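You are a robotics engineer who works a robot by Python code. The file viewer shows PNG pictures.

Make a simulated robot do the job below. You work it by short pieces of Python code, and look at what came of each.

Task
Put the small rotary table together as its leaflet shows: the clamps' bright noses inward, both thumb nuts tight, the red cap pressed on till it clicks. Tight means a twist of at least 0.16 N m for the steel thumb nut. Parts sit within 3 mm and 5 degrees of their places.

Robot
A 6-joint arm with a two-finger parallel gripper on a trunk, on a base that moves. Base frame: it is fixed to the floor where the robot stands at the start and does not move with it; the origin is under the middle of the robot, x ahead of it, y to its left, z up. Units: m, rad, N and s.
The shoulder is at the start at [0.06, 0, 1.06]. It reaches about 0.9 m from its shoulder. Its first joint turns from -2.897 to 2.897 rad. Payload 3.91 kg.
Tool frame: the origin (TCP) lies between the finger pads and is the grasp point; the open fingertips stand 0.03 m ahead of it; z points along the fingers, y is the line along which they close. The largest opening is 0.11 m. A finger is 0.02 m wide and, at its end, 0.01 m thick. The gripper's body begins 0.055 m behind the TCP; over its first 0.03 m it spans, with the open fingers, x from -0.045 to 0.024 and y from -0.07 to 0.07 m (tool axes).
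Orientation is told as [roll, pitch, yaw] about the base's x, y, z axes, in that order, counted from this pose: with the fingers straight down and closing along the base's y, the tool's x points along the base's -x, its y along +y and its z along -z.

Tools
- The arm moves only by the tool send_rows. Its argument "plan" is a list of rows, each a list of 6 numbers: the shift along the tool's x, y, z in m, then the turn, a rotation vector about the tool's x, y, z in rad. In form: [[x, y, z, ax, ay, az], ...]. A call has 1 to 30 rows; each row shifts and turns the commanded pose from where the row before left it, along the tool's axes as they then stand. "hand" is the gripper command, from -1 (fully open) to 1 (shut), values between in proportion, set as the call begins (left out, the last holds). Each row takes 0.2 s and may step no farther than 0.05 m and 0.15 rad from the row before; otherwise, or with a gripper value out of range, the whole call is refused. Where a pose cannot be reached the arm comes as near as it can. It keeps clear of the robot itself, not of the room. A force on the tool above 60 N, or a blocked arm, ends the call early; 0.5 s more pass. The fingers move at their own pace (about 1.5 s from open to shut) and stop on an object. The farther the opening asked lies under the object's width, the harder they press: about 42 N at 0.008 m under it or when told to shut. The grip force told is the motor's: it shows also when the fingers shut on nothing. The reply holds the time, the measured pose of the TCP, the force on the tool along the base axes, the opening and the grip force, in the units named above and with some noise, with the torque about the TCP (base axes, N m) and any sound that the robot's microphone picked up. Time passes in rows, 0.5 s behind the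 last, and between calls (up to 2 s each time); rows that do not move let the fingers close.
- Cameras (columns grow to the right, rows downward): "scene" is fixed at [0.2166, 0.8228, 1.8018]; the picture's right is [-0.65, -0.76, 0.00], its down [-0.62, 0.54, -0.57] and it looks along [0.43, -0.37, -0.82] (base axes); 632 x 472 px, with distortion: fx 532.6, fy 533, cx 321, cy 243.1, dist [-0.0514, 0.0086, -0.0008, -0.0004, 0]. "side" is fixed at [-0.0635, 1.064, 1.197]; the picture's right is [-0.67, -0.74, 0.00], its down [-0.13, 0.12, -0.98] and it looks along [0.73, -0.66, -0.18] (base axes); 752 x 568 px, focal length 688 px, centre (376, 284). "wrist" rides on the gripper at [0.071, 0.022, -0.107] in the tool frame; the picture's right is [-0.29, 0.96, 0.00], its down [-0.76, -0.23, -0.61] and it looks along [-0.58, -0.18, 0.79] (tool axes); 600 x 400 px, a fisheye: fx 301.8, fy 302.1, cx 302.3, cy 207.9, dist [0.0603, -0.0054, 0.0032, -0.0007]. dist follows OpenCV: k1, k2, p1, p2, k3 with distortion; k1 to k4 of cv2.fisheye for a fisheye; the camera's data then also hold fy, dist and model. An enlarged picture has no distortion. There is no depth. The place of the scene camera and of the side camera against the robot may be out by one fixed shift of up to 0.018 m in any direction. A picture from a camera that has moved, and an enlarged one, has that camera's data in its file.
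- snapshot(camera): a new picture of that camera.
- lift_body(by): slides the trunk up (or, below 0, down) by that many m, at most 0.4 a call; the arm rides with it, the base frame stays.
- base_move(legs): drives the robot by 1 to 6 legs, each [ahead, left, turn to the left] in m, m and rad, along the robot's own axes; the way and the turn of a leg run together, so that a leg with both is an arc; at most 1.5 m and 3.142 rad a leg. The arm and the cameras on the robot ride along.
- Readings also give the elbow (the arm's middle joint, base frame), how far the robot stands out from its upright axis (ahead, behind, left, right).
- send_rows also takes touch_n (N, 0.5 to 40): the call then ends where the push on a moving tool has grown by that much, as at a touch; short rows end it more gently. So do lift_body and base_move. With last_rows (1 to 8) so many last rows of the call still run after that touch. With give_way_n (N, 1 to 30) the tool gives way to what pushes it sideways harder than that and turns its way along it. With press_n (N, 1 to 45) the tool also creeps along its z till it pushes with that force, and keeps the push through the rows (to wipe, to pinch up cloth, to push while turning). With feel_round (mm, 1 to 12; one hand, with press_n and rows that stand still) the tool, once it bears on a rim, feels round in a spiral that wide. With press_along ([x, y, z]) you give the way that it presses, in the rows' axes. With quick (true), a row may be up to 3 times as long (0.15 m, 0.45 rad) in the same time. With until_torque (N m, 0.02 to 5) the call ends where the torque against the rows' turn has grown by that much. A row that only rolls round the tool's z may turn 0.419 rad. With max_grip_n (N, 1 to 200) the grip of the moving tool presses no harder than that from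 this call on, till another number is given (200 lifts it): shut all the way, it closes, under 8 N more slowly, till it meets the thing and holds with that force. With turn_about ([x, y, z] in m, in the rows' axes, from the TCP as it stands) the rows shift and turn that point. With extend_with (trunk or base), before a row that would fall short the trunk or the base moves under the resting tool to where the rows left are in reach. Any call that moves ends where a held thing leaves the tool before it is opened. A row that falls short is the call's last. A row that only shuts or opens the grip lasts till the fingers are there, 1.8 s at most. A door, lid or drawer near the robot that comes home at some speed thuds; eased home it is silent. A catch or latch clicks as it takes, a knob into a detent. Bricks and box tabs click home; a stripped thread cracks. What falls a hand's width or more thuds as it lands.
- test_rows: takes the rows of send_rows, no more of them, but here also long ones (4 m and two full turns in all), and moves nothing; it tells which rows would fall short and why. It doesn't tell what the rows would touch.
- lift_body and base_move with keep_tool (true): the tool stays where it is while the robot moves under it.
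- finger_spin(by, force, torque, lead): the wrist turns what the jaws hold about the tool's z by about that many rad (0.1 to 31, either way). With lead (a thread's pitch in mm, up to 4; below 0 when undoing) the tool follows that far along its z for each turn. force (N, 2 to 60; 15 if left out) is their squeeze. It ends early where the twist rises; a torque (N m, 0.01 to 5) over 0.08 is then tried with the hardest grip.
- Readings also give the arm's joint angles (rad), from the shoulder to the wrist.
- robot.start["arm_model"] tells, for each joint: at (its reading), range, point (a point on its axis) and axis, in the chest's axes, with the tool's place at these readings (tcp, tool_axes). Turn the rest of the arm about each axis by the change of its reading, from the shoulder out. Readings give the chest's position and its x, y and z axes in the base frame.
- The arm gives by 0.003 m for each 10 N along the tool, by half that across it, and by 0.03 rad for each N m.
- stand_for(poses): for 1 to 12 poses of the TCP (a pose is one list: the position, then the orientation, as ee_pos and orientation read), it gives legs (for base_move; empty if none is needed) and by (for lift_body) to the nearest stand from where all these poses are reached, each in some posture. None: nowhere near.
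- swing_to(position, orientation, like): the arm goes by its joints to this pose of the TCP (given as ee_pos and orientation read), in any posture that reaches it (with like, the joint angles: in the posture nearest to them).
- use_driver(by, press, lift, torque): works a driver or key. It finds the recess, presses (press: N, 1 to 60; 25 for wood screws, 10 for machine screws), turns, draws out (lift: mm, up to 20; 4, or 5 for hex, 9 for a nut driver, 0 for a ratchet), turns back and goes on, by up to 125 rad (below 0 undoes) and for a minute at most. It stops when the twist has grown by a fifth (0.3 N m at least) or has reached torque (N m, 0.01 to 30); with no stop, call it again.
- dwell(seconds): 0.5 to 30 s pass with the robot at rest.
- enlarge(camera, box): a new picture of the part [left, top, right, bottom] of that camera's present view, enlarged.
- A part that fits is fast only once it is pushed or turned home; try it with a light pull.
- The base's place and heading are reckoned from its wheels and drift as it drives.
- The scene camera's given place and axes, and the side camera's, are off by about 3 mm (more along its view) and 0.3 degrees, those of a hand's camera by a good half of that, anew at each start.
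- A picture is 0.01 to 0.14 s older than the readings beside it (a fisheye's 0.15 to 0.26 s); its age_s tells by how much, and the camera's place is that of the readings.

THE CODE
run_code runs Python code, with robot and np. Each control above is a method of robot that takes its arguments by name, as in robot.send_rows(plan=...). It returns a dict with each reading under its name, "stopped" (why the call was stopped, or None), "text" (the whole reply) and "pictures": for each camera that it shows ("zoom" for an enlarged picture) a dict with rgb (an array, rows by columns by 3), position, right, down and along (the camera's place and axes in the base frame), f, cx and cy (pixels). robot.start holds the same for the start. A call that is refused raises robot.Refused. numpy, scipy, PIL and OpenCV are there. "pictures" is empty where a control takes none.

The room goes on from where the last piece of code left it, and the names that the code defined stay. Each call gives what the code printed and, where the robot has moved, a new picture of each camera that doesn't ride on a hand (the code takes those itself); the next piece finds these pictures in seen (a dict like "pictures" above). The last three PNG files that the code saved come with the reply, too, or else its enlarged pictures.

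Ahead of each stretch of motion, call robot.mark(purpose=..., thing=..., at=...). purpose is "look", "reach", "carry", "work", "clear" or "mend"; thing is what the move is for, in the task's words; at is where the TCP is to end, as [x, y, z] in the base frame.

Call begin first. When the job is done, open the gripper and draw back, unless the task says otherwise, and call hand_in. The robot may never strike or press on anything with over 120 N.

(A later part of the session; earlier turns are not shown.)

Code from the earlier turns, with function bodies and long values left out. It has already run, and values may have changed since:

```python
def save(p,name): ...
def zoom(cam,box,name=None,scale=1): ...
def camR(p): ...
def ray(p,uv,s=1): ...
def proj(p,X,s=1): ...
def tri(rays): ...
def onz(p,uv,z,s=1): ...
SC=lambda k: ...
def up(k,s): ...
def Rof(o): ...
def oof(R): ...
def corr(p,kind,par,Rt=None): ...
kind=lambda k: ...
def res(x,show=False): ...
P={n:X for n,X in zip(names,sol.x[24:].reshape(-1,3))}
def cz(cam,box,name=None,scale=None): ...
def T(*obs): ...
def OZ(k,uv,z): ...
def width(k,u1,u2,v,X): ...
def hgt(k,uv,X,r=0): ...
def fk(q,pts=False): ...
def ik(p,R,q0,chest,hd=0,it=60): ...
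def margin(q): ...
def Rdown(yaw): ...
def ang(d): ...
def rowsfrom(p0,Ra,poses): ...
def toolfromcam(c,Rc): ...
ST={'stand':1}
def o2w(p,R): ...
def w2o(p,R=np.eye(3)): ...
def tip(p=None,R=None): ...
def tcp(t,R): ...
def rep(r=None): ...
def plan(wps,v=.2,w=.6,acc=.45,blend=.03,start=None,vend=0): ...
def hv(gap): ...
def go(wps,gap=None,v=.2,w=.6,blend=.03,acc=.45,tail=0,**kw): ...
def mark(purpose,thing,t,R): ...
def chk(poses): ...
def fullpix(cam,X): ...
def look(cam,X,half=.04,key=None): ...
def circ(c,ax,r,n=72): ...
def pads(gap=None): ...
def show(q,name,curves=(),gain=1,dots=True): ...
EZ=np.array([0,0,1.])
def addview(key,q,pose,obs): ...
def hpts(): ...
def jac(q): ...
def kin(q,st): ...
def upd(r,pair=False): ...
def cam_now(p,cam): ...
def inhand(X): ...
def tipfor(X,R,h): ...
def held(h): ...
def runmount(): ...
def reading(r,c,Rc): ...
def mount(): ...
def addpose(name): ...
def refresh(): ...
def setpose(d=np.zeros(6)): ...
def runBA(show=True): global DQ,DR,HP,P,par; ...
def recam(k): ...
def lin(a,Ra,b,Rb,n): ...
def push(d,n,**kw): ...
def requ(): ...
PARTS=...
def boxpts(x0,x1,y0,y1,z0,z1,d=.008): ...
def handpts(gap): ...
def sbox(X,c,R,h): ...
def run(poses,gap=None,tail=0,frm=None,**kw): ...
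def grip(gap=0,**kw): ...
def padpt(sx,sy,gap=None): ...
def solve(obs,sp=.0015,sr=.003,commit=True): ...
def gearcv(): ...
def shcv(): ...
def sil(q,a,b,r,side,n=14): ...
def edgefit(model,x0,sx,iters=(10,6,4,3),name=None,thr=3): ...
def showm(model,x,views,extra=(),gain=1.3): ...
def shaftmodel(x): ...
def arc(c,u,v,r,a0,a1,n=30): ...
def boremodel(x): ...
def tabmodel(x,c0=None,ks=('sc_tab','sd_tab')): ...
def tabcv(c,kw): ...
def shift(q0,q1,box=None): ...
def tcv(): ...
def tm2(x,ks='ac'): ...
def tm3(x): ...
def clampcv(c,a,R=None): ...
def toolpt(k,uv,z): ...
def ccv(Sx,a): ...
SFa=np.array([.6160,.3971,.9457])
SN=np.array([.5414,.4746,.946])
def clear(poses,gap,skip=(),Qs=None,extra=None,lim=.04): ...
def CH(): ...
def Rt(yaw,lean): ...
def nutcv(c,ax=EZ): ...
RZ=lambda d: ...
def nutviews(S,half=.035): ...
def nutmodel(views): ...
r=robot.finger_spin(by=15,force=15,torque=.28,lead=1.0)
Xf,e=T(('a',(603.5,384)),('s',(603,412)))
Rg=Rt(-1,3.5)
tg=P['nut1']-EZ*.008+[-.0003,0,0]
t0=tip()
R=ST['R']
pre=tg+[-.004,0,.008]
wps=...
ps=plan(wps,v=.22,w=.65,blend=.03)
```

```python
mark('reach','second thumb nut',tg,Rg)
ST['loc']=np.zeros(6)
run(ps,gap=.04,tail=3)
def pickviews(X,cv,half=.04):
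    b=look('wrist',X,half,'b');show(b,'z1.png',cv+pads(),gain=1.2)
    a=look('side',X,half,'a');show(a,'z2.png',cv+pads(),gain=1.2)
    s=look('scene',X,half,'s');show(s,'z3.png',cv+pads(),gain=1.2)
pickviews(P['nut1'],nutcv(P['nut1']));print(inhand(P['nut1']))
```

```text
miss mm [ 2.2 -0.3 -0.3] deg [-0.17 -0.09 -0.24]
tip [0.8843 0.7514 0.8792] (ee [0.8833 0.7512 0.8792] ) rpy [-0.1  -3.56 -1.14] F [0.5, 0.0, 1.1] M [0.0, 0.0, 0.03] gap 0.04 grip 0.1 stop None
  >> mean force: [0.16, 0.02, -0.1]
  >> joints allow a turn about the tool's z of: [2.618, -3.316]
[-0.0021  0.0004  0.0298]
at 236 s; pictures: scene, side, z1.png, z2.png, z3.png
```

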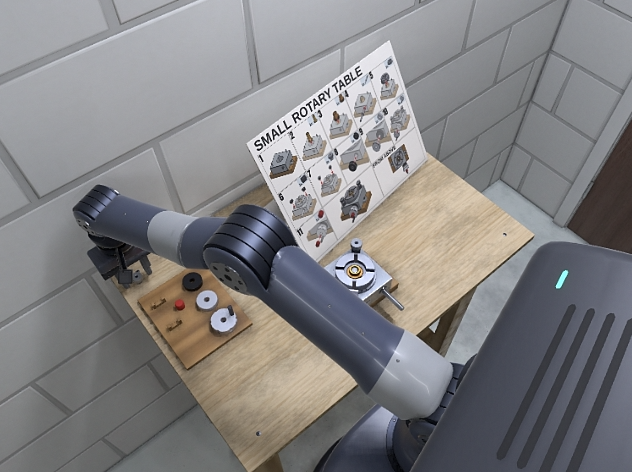

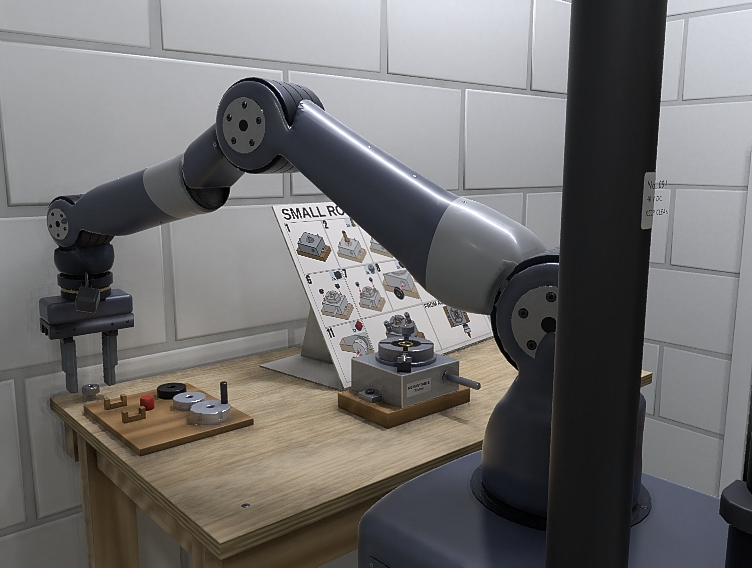

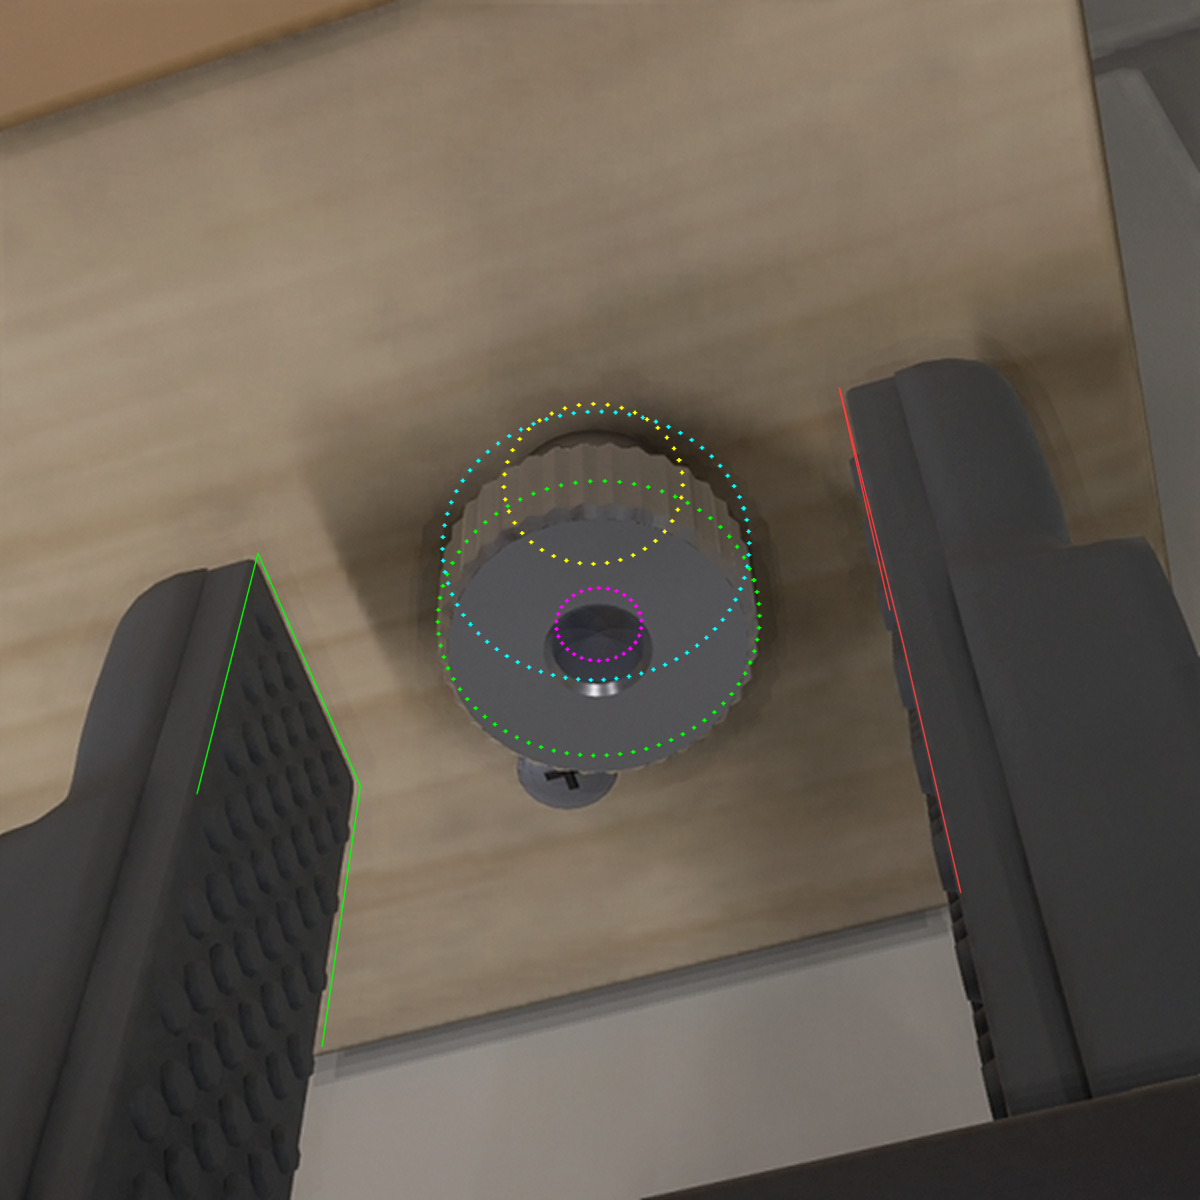

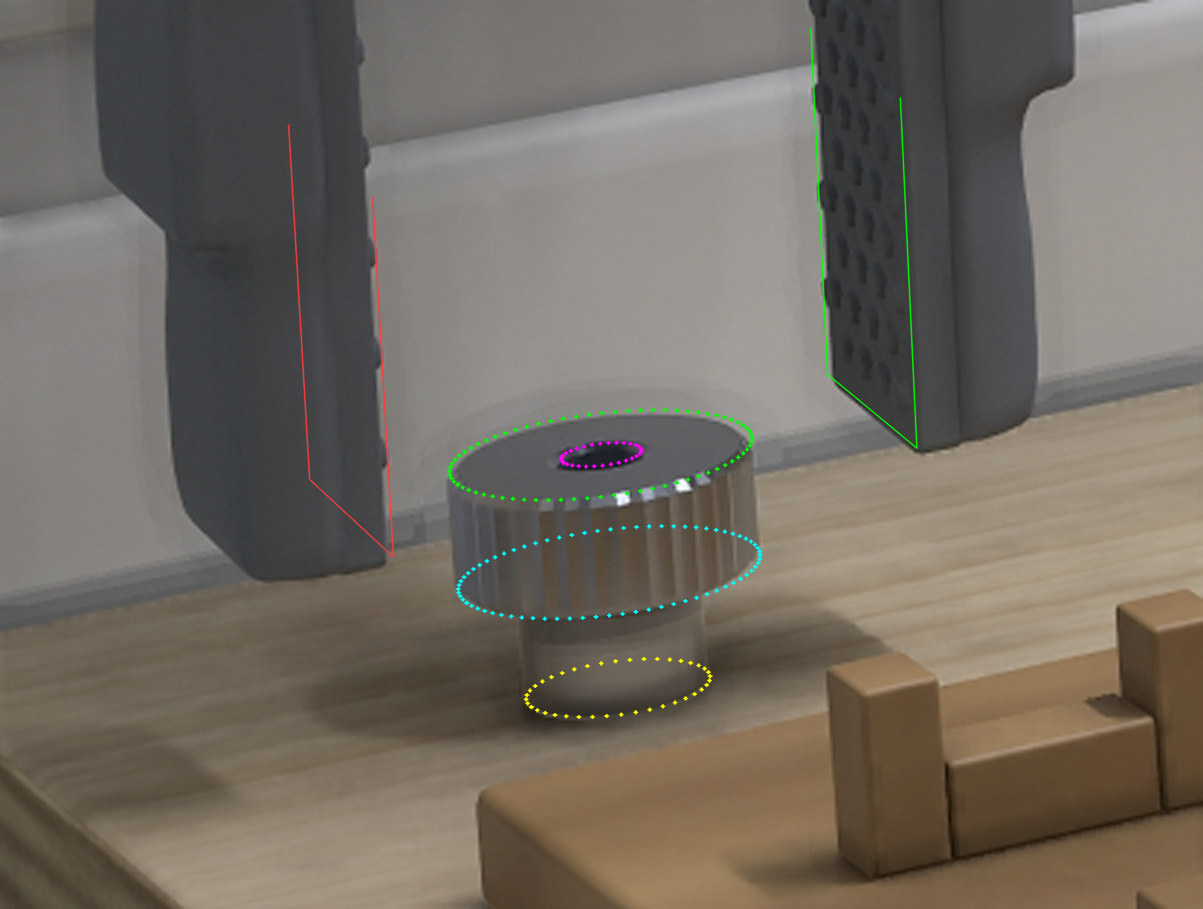

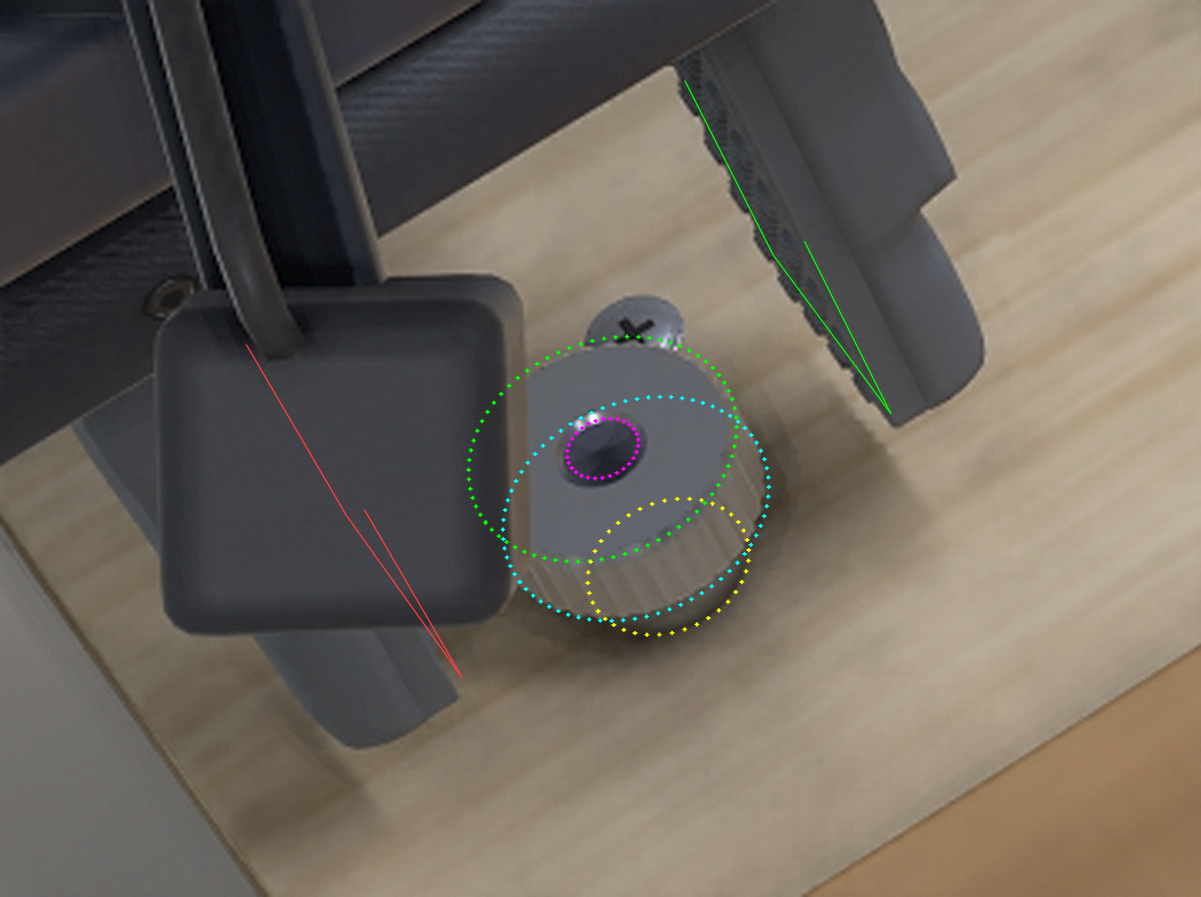

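```python
solve([('b','W',P['nut1'],(598,650)),('a','H',padpt(1,-1),(918,450),3),('a','H',padpt(-1,-1),(832,376),3),('s','H',padpt(1,-1),(893,425),3)])
print(tg-tip())
t1=tip()+(tg-tip())*np.array([1.,.8,1.05])
ps=plan([(t1,Rg)],v=.03,acc=.1)
clear(ps,.034,skip=('nut1',))
run(ps,gap=.032,tail=3)
pickviews(P['nut1'],nutcv(P['nut1']));print(inhand(P['nut1']))
```

```text
d mm/mrad [-2.2  0.7  0.5 -0.4  0.4  0.3] res [ 0.4 -0.8 -0.1 -0.1 -0.9  0.2  0.5  1.7] sd [0.3 0.2 0.3 3.  3.  3. ]
tip [0.882  0.7521 0.8797] rpy [-0.12 -3.54 -1.12] loc [-2.2  0.7  0.5  0.8  1.   2. ]
[ 0.004  -0.0004 -0.0082]
rows 4 ik err 0.0 margin 0.61 max dq 0.01 q end [-0.34  1.19  0.    0.64 -0.02  1.25  0.36]
{'bench': (10.6, 3), 'wall': (11.7, 3), 'tray': (31.4, 0)}
miss mm [-0.6 -2.   0. ] deg [-0.2  -0.08  0.32]
tip [0.8857 0.7504 0.8711] (ee [0.8859 0.75   0.8709] ) rpy [-0.07 -3.53 -0.88] F [-0.4, 0.8, 0.8] M [0.05, 0.02, 0.02] gap 0.0321 grip 0.1 stop None
  >> mean force: [-0.26, 0.01, -0.15]
  >> joints allow a turn about the tool's z of: [2.618, -3.316]
[-0.0012  0.0013  0.0217]
at 238 s; pictures: scene, side, z1.png, z2.png, z3.png
```

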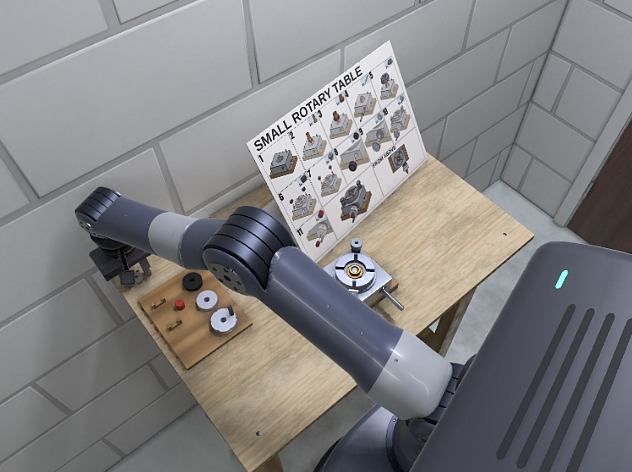

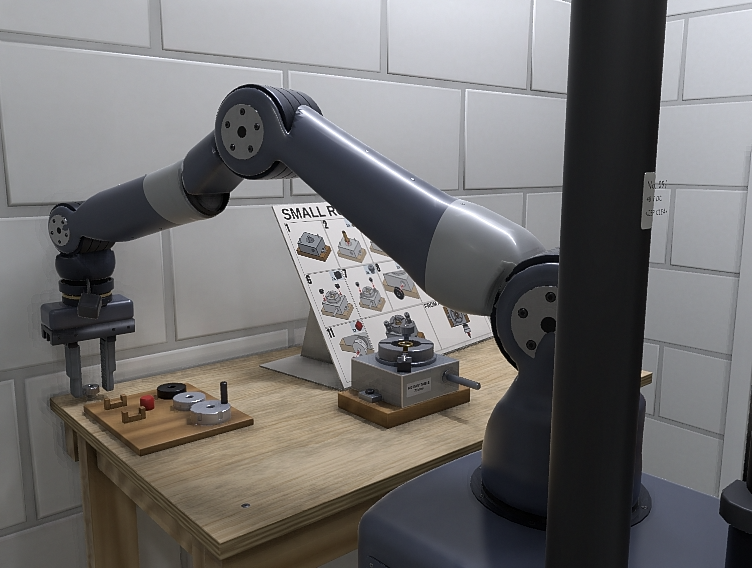

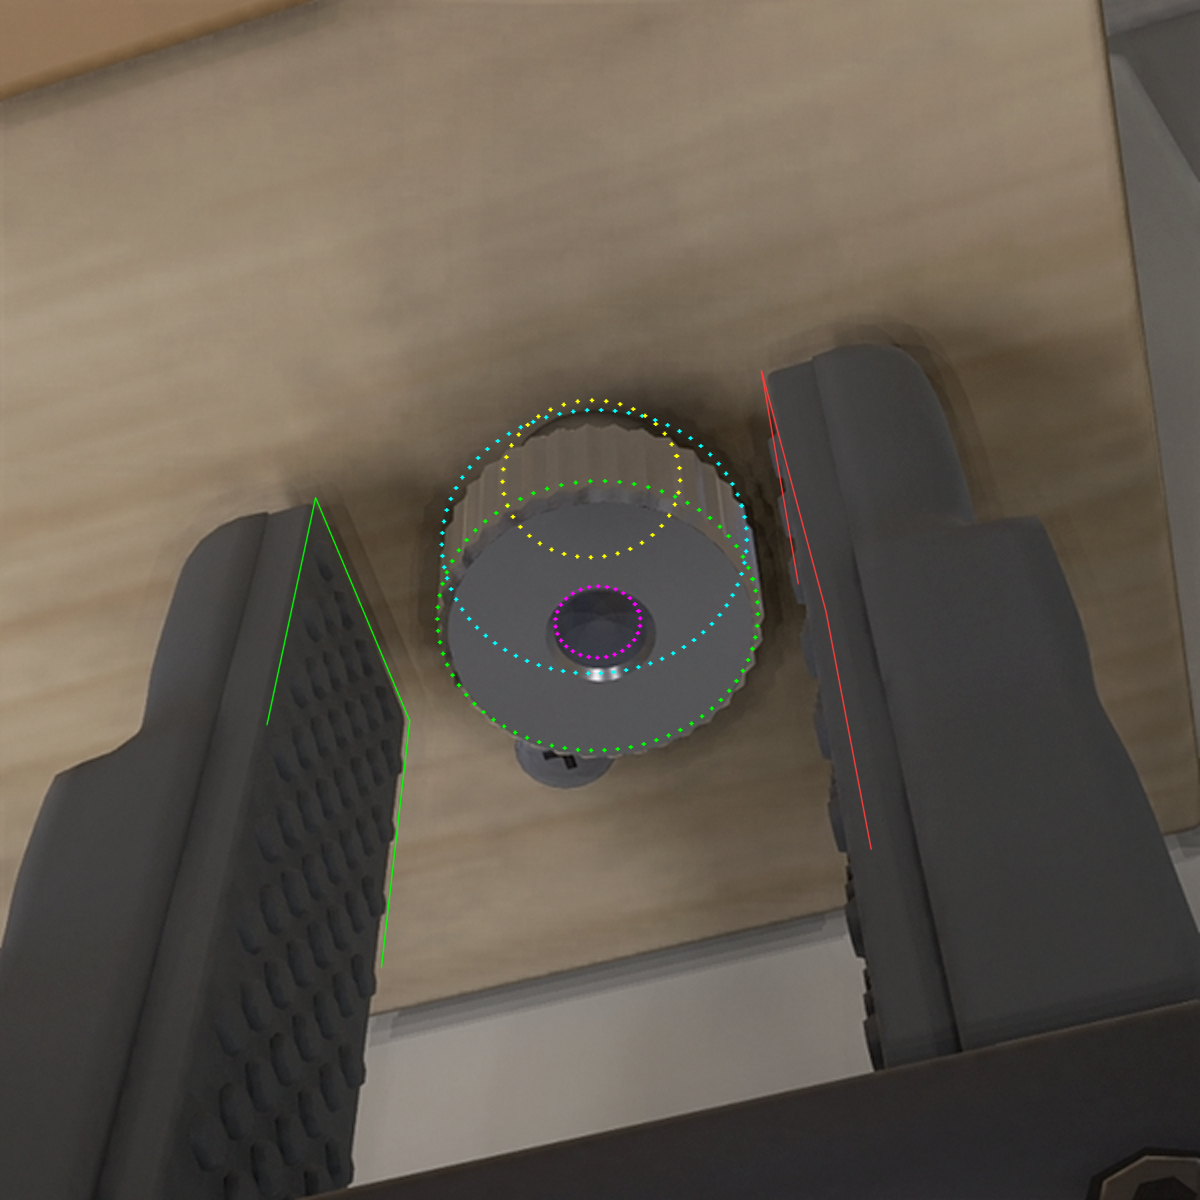

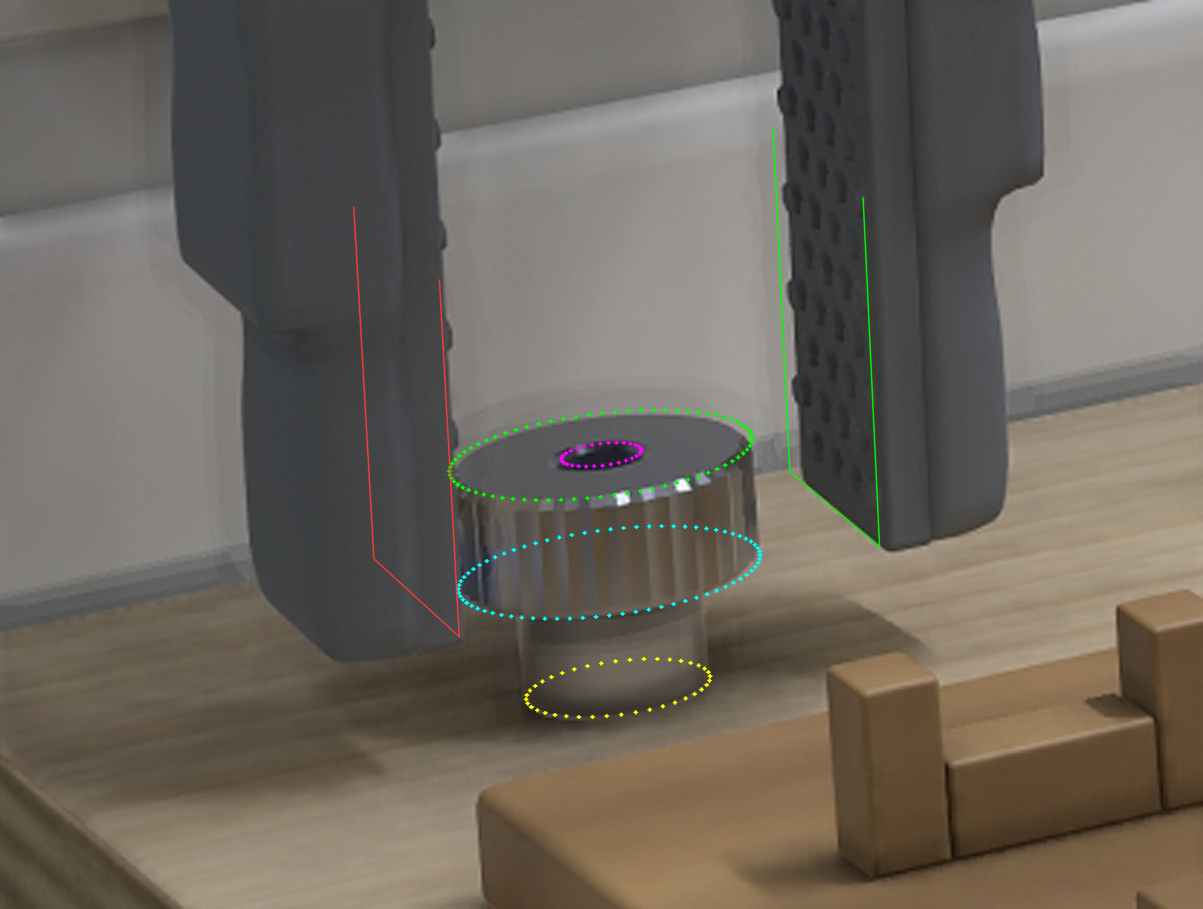

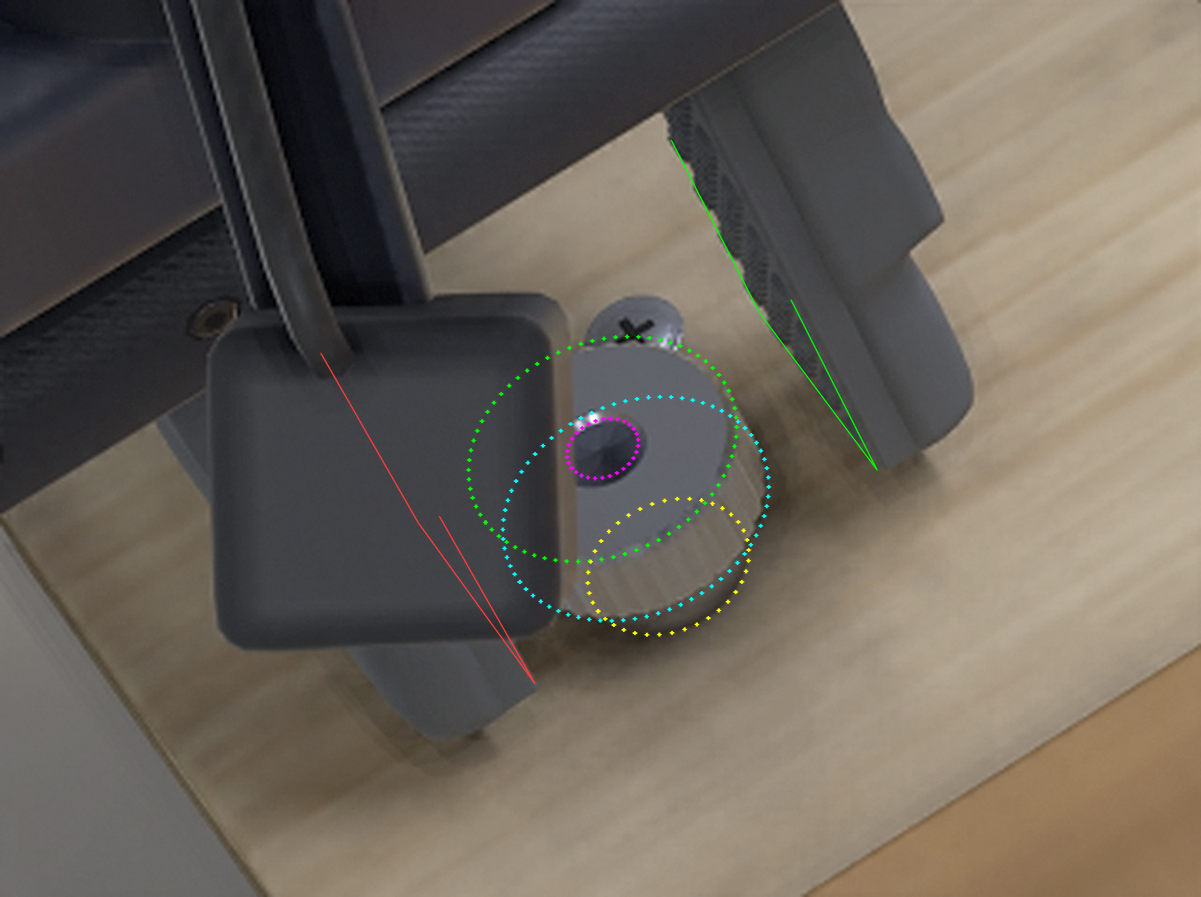

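```python
solve([('b','W',P['nut1'],(601,634)),('a','H',padpt(1,-1),(887,550),3),('a','H',padpt(-1,-1),(801,479),3),('s','H',padpt(1,-1),(886,470),3)])
print(inhand(P['nut1']))
push([.0009,.0008,0],1,tail=1)
grip(0,max_grip_n=25)
pickviews(P['nut1'],nutcv(P['nut1']));print(inhand(P['nut1']))
```

```text
d mm/mrad [-0.8 -0.3 -0.3 -0.8  0.5  0.2] res [ 1.9 -0.4 -0.2  0.6 -1.2 -0.5 -0.4  1.6] sd [0.3 0.2 0.3 3.1 3.  3. ]
tip [0.8848 0.7501 0.8708] rpy [-0.12 -3.5  -0.87] loc [-2.3  1.   0.   1.8  1.9 -2.6]
[-0.002   0.0016  0.0214]
miss mm [ 0.8  0.6 -1.5] deg [-0.02 -0.    0.06]
tip [0.8863 0.7514 0.8698] (ee [0.8869 0.7514 0.8698] ) rpy [-0.12 -3.5  -0.85] F [-0.4, 0.0, 0.6] M [0.02, 0.01, -0.03] gap 0.0321 grip 0.1 stop None
  >> joints allow a turn about the tool's z of: [2.618, -3.316]
miss mm [-0.2 -1.7 -0.5] deg [ 0.12 -0.16  0.07]
tip [0.8861 0.7503 0.8695] (ee [0.8861 0.7495 0.8691] ) rpy [-0.08 -3.56 -0.82] F [0.3, 0.1, -0.3] M [0.01, 0.0, 0.0] gap 0.0216 grip 24.8 stop None
  >> mean force: [0.1, -0.17, 0.1]
  >> joints allow a turn about the tool's z of: [2.618, -3.316]
[-0.0008  0.0014  0.02  ]
at 240 s; pictures: scene, side, z1.png, z2.png, z3.png
```

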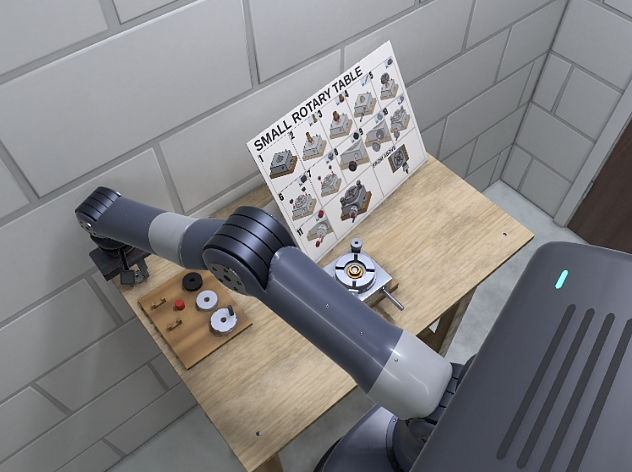

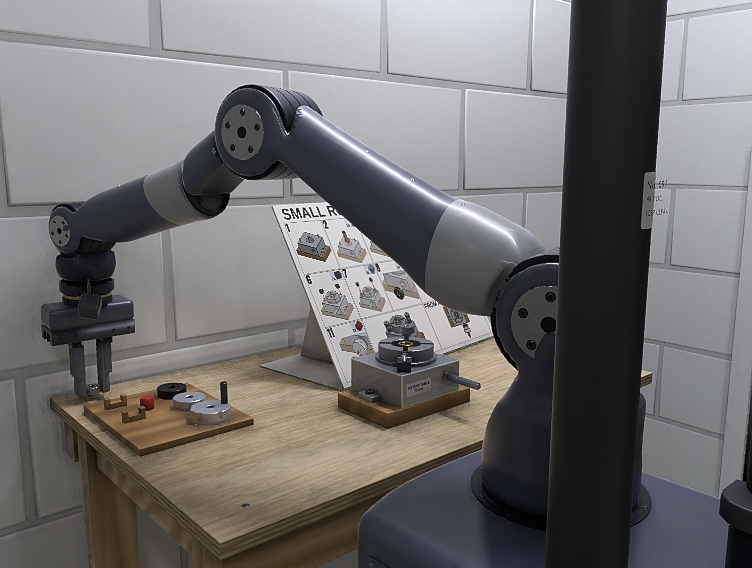

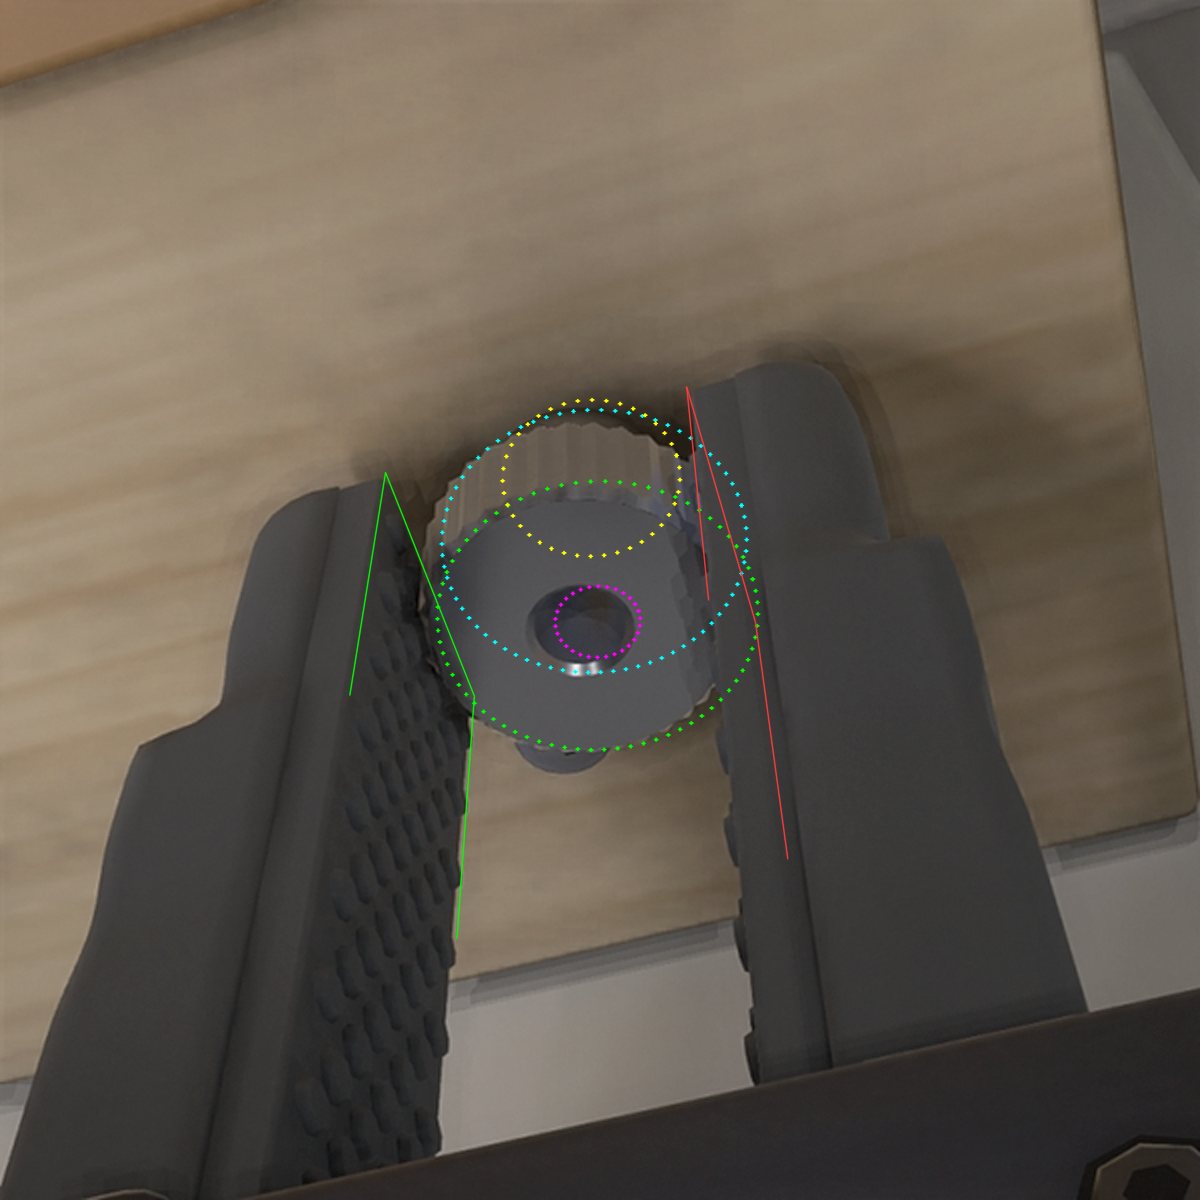

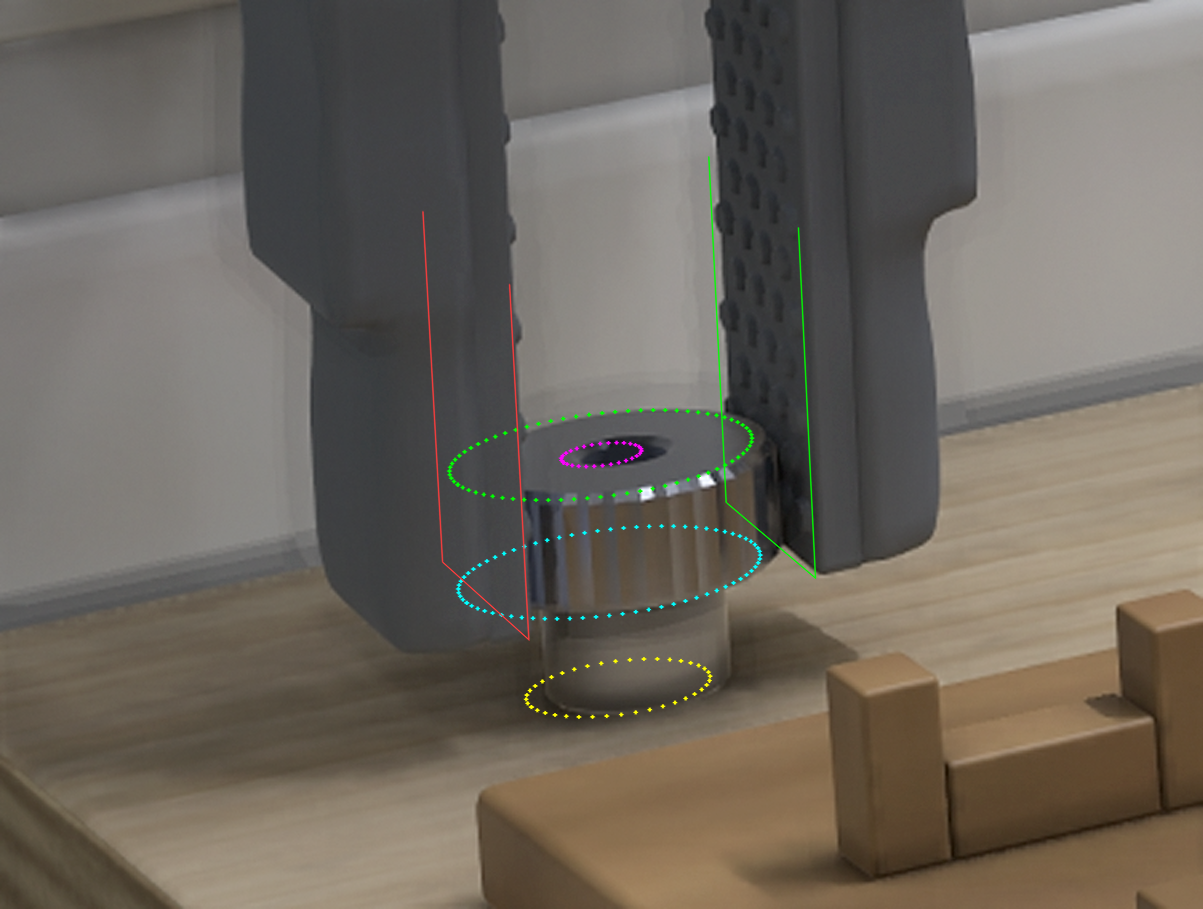

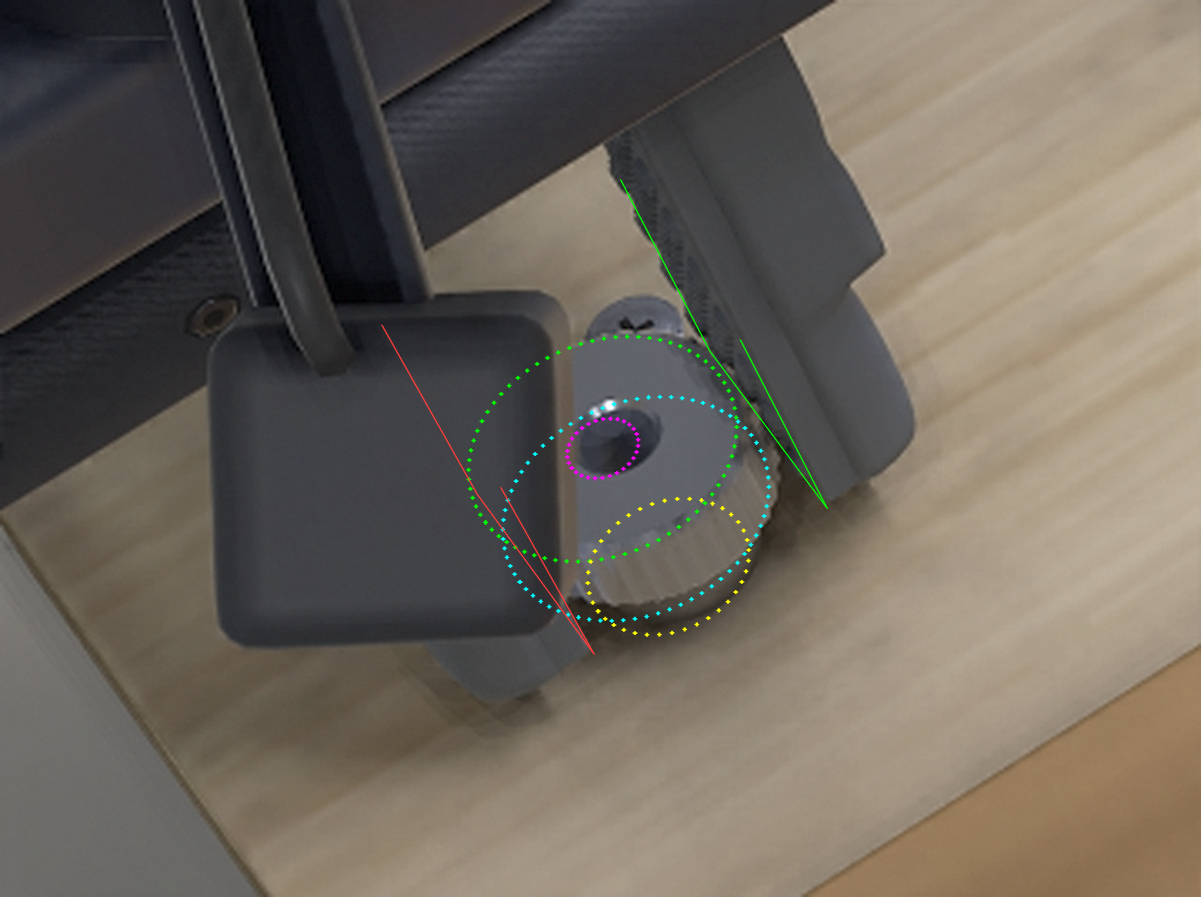

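```python
X1,e=T(('a',(621,451)),('s',(617,441)));print(X1,e)
solve([('b','W',X1,(581,631)),('a','H',padpt(1,-1),(816,573),3),('s','H',padpt(1,-1),(829,503),3)])
hn=inhand(X1);an=EZ@ST['R'];hb=hn-an*.0197;print(hn,an,hb)
Rn0=ST['R'].copy();PARTS.pop('nut1',None)
Rp=RZ(134)@Rn0
hov=tipfor(SN+EZ*.006,Rp,hb);t0=tip();print(hov)
wps=[(t0+[-.006,0,.02],Rn0),(np.array([.83,.715,.945]),Rn0),(np.array([.66,.58,.985]),RZ(55)@Rn0),(hov+[0.004,0.004,.025],RZ(128)@Rn0),(hov,Rp)]
ps=plan(wps,v=.2,w=.7,blend=.03)
nutpts=np.vstack([circ(hb,an,.007,12),circ(hb+an*.01,an,.0113,12)])
clear(ps,.0215,extra=nutpts)
rows=rowsfrom(ST['p'],ST['R'],ps);print(np.abs(np.array(rows)).max(0));print(robot.test_rows(plan=rows)['text'])
```

```text
[0.8861 0.7503 0.8795] [0.1 0.1]
d mm/mrad [-0.9  0.   0.6 -0.2 -0.   0.3] res [-0.2 -0.7  0.6  0.1  0.1  2.5] sd [0.4 0.2 0.3 3.  3.  3. ]
tip [0.8853 0.7503 0.87  ] rpy [-0.09 -3.56 -0.81] loc [-2.5  1.3  0.7 -0.9  2.6 -1.5]
[-0.0014  0.      0.0206] [-0.0621 -0.0016 -0.9981] [-0.0002  0.      0.0402]
[0.542  0.474  0.9622]
rows 22 ik err 0.0 margin 0.39 max dq 0.18 q end [ 0.26  0.21  0.    2.    0.04  0.98 -2.61]
{'stud_n': (7.0, 21), 'bench': (8.0, 0), 'table': (10.1, 21), 'clampN': (13.0, 21), 'wall': (15.3, 0), 'flange': (21.6, 21), 'housing': (27.3, 21), 'tray': (30.1, 1)}
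[0.0303 0.0195 0.0271 0.0084 0.0002 0.1357]
every row is in reach
at 240 s; pictures: scene, side
```

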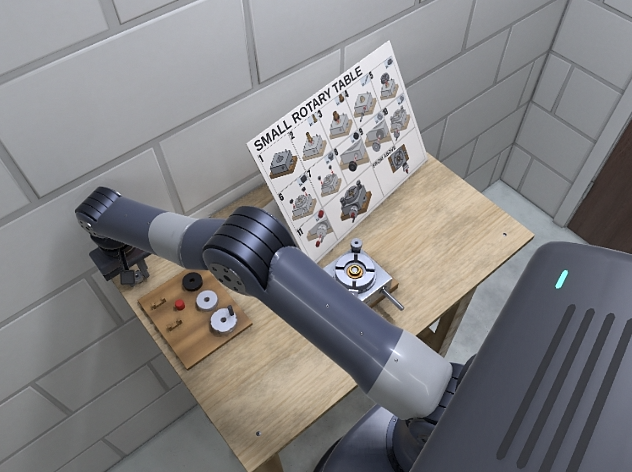

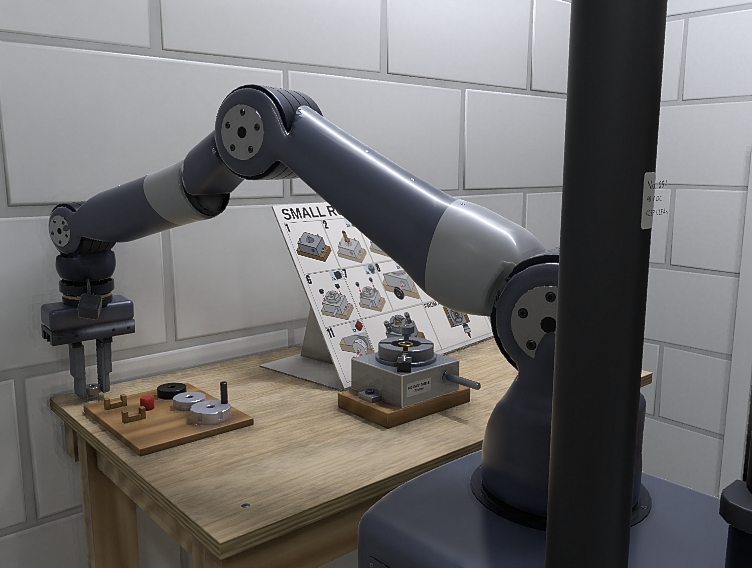

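```python
mark('carry','second thumb nut',hov,Rp)
ST['loc']=np.zeros(6)
run(ps,tail=4)
nutviews(SN);print(held(hb)-SN)
```

```text
miss mm [ 2.6  1.4 -1.1] deg [ 0.1  -0.15 -0.09]
tip [0.5446 0.4754 0.9611] (ee [0.5458 0.4752 0.9603] ) rpy [ -0.2   -3.54 133.15] F [-0.6, -0.2, -0.4] M [-0.02, 0.01, 0.03] gap 0.0216 grip 25.0 stop None
  >> mean force: [0.07, 0.05, -0.45]
  >> joints allow a turn about the tool's z of: [5.585, -0.349]
[0.0027 0.0014 0.0049]
at 246 s; pictures: scene, side, z1.png, z2.png, z3.png
```

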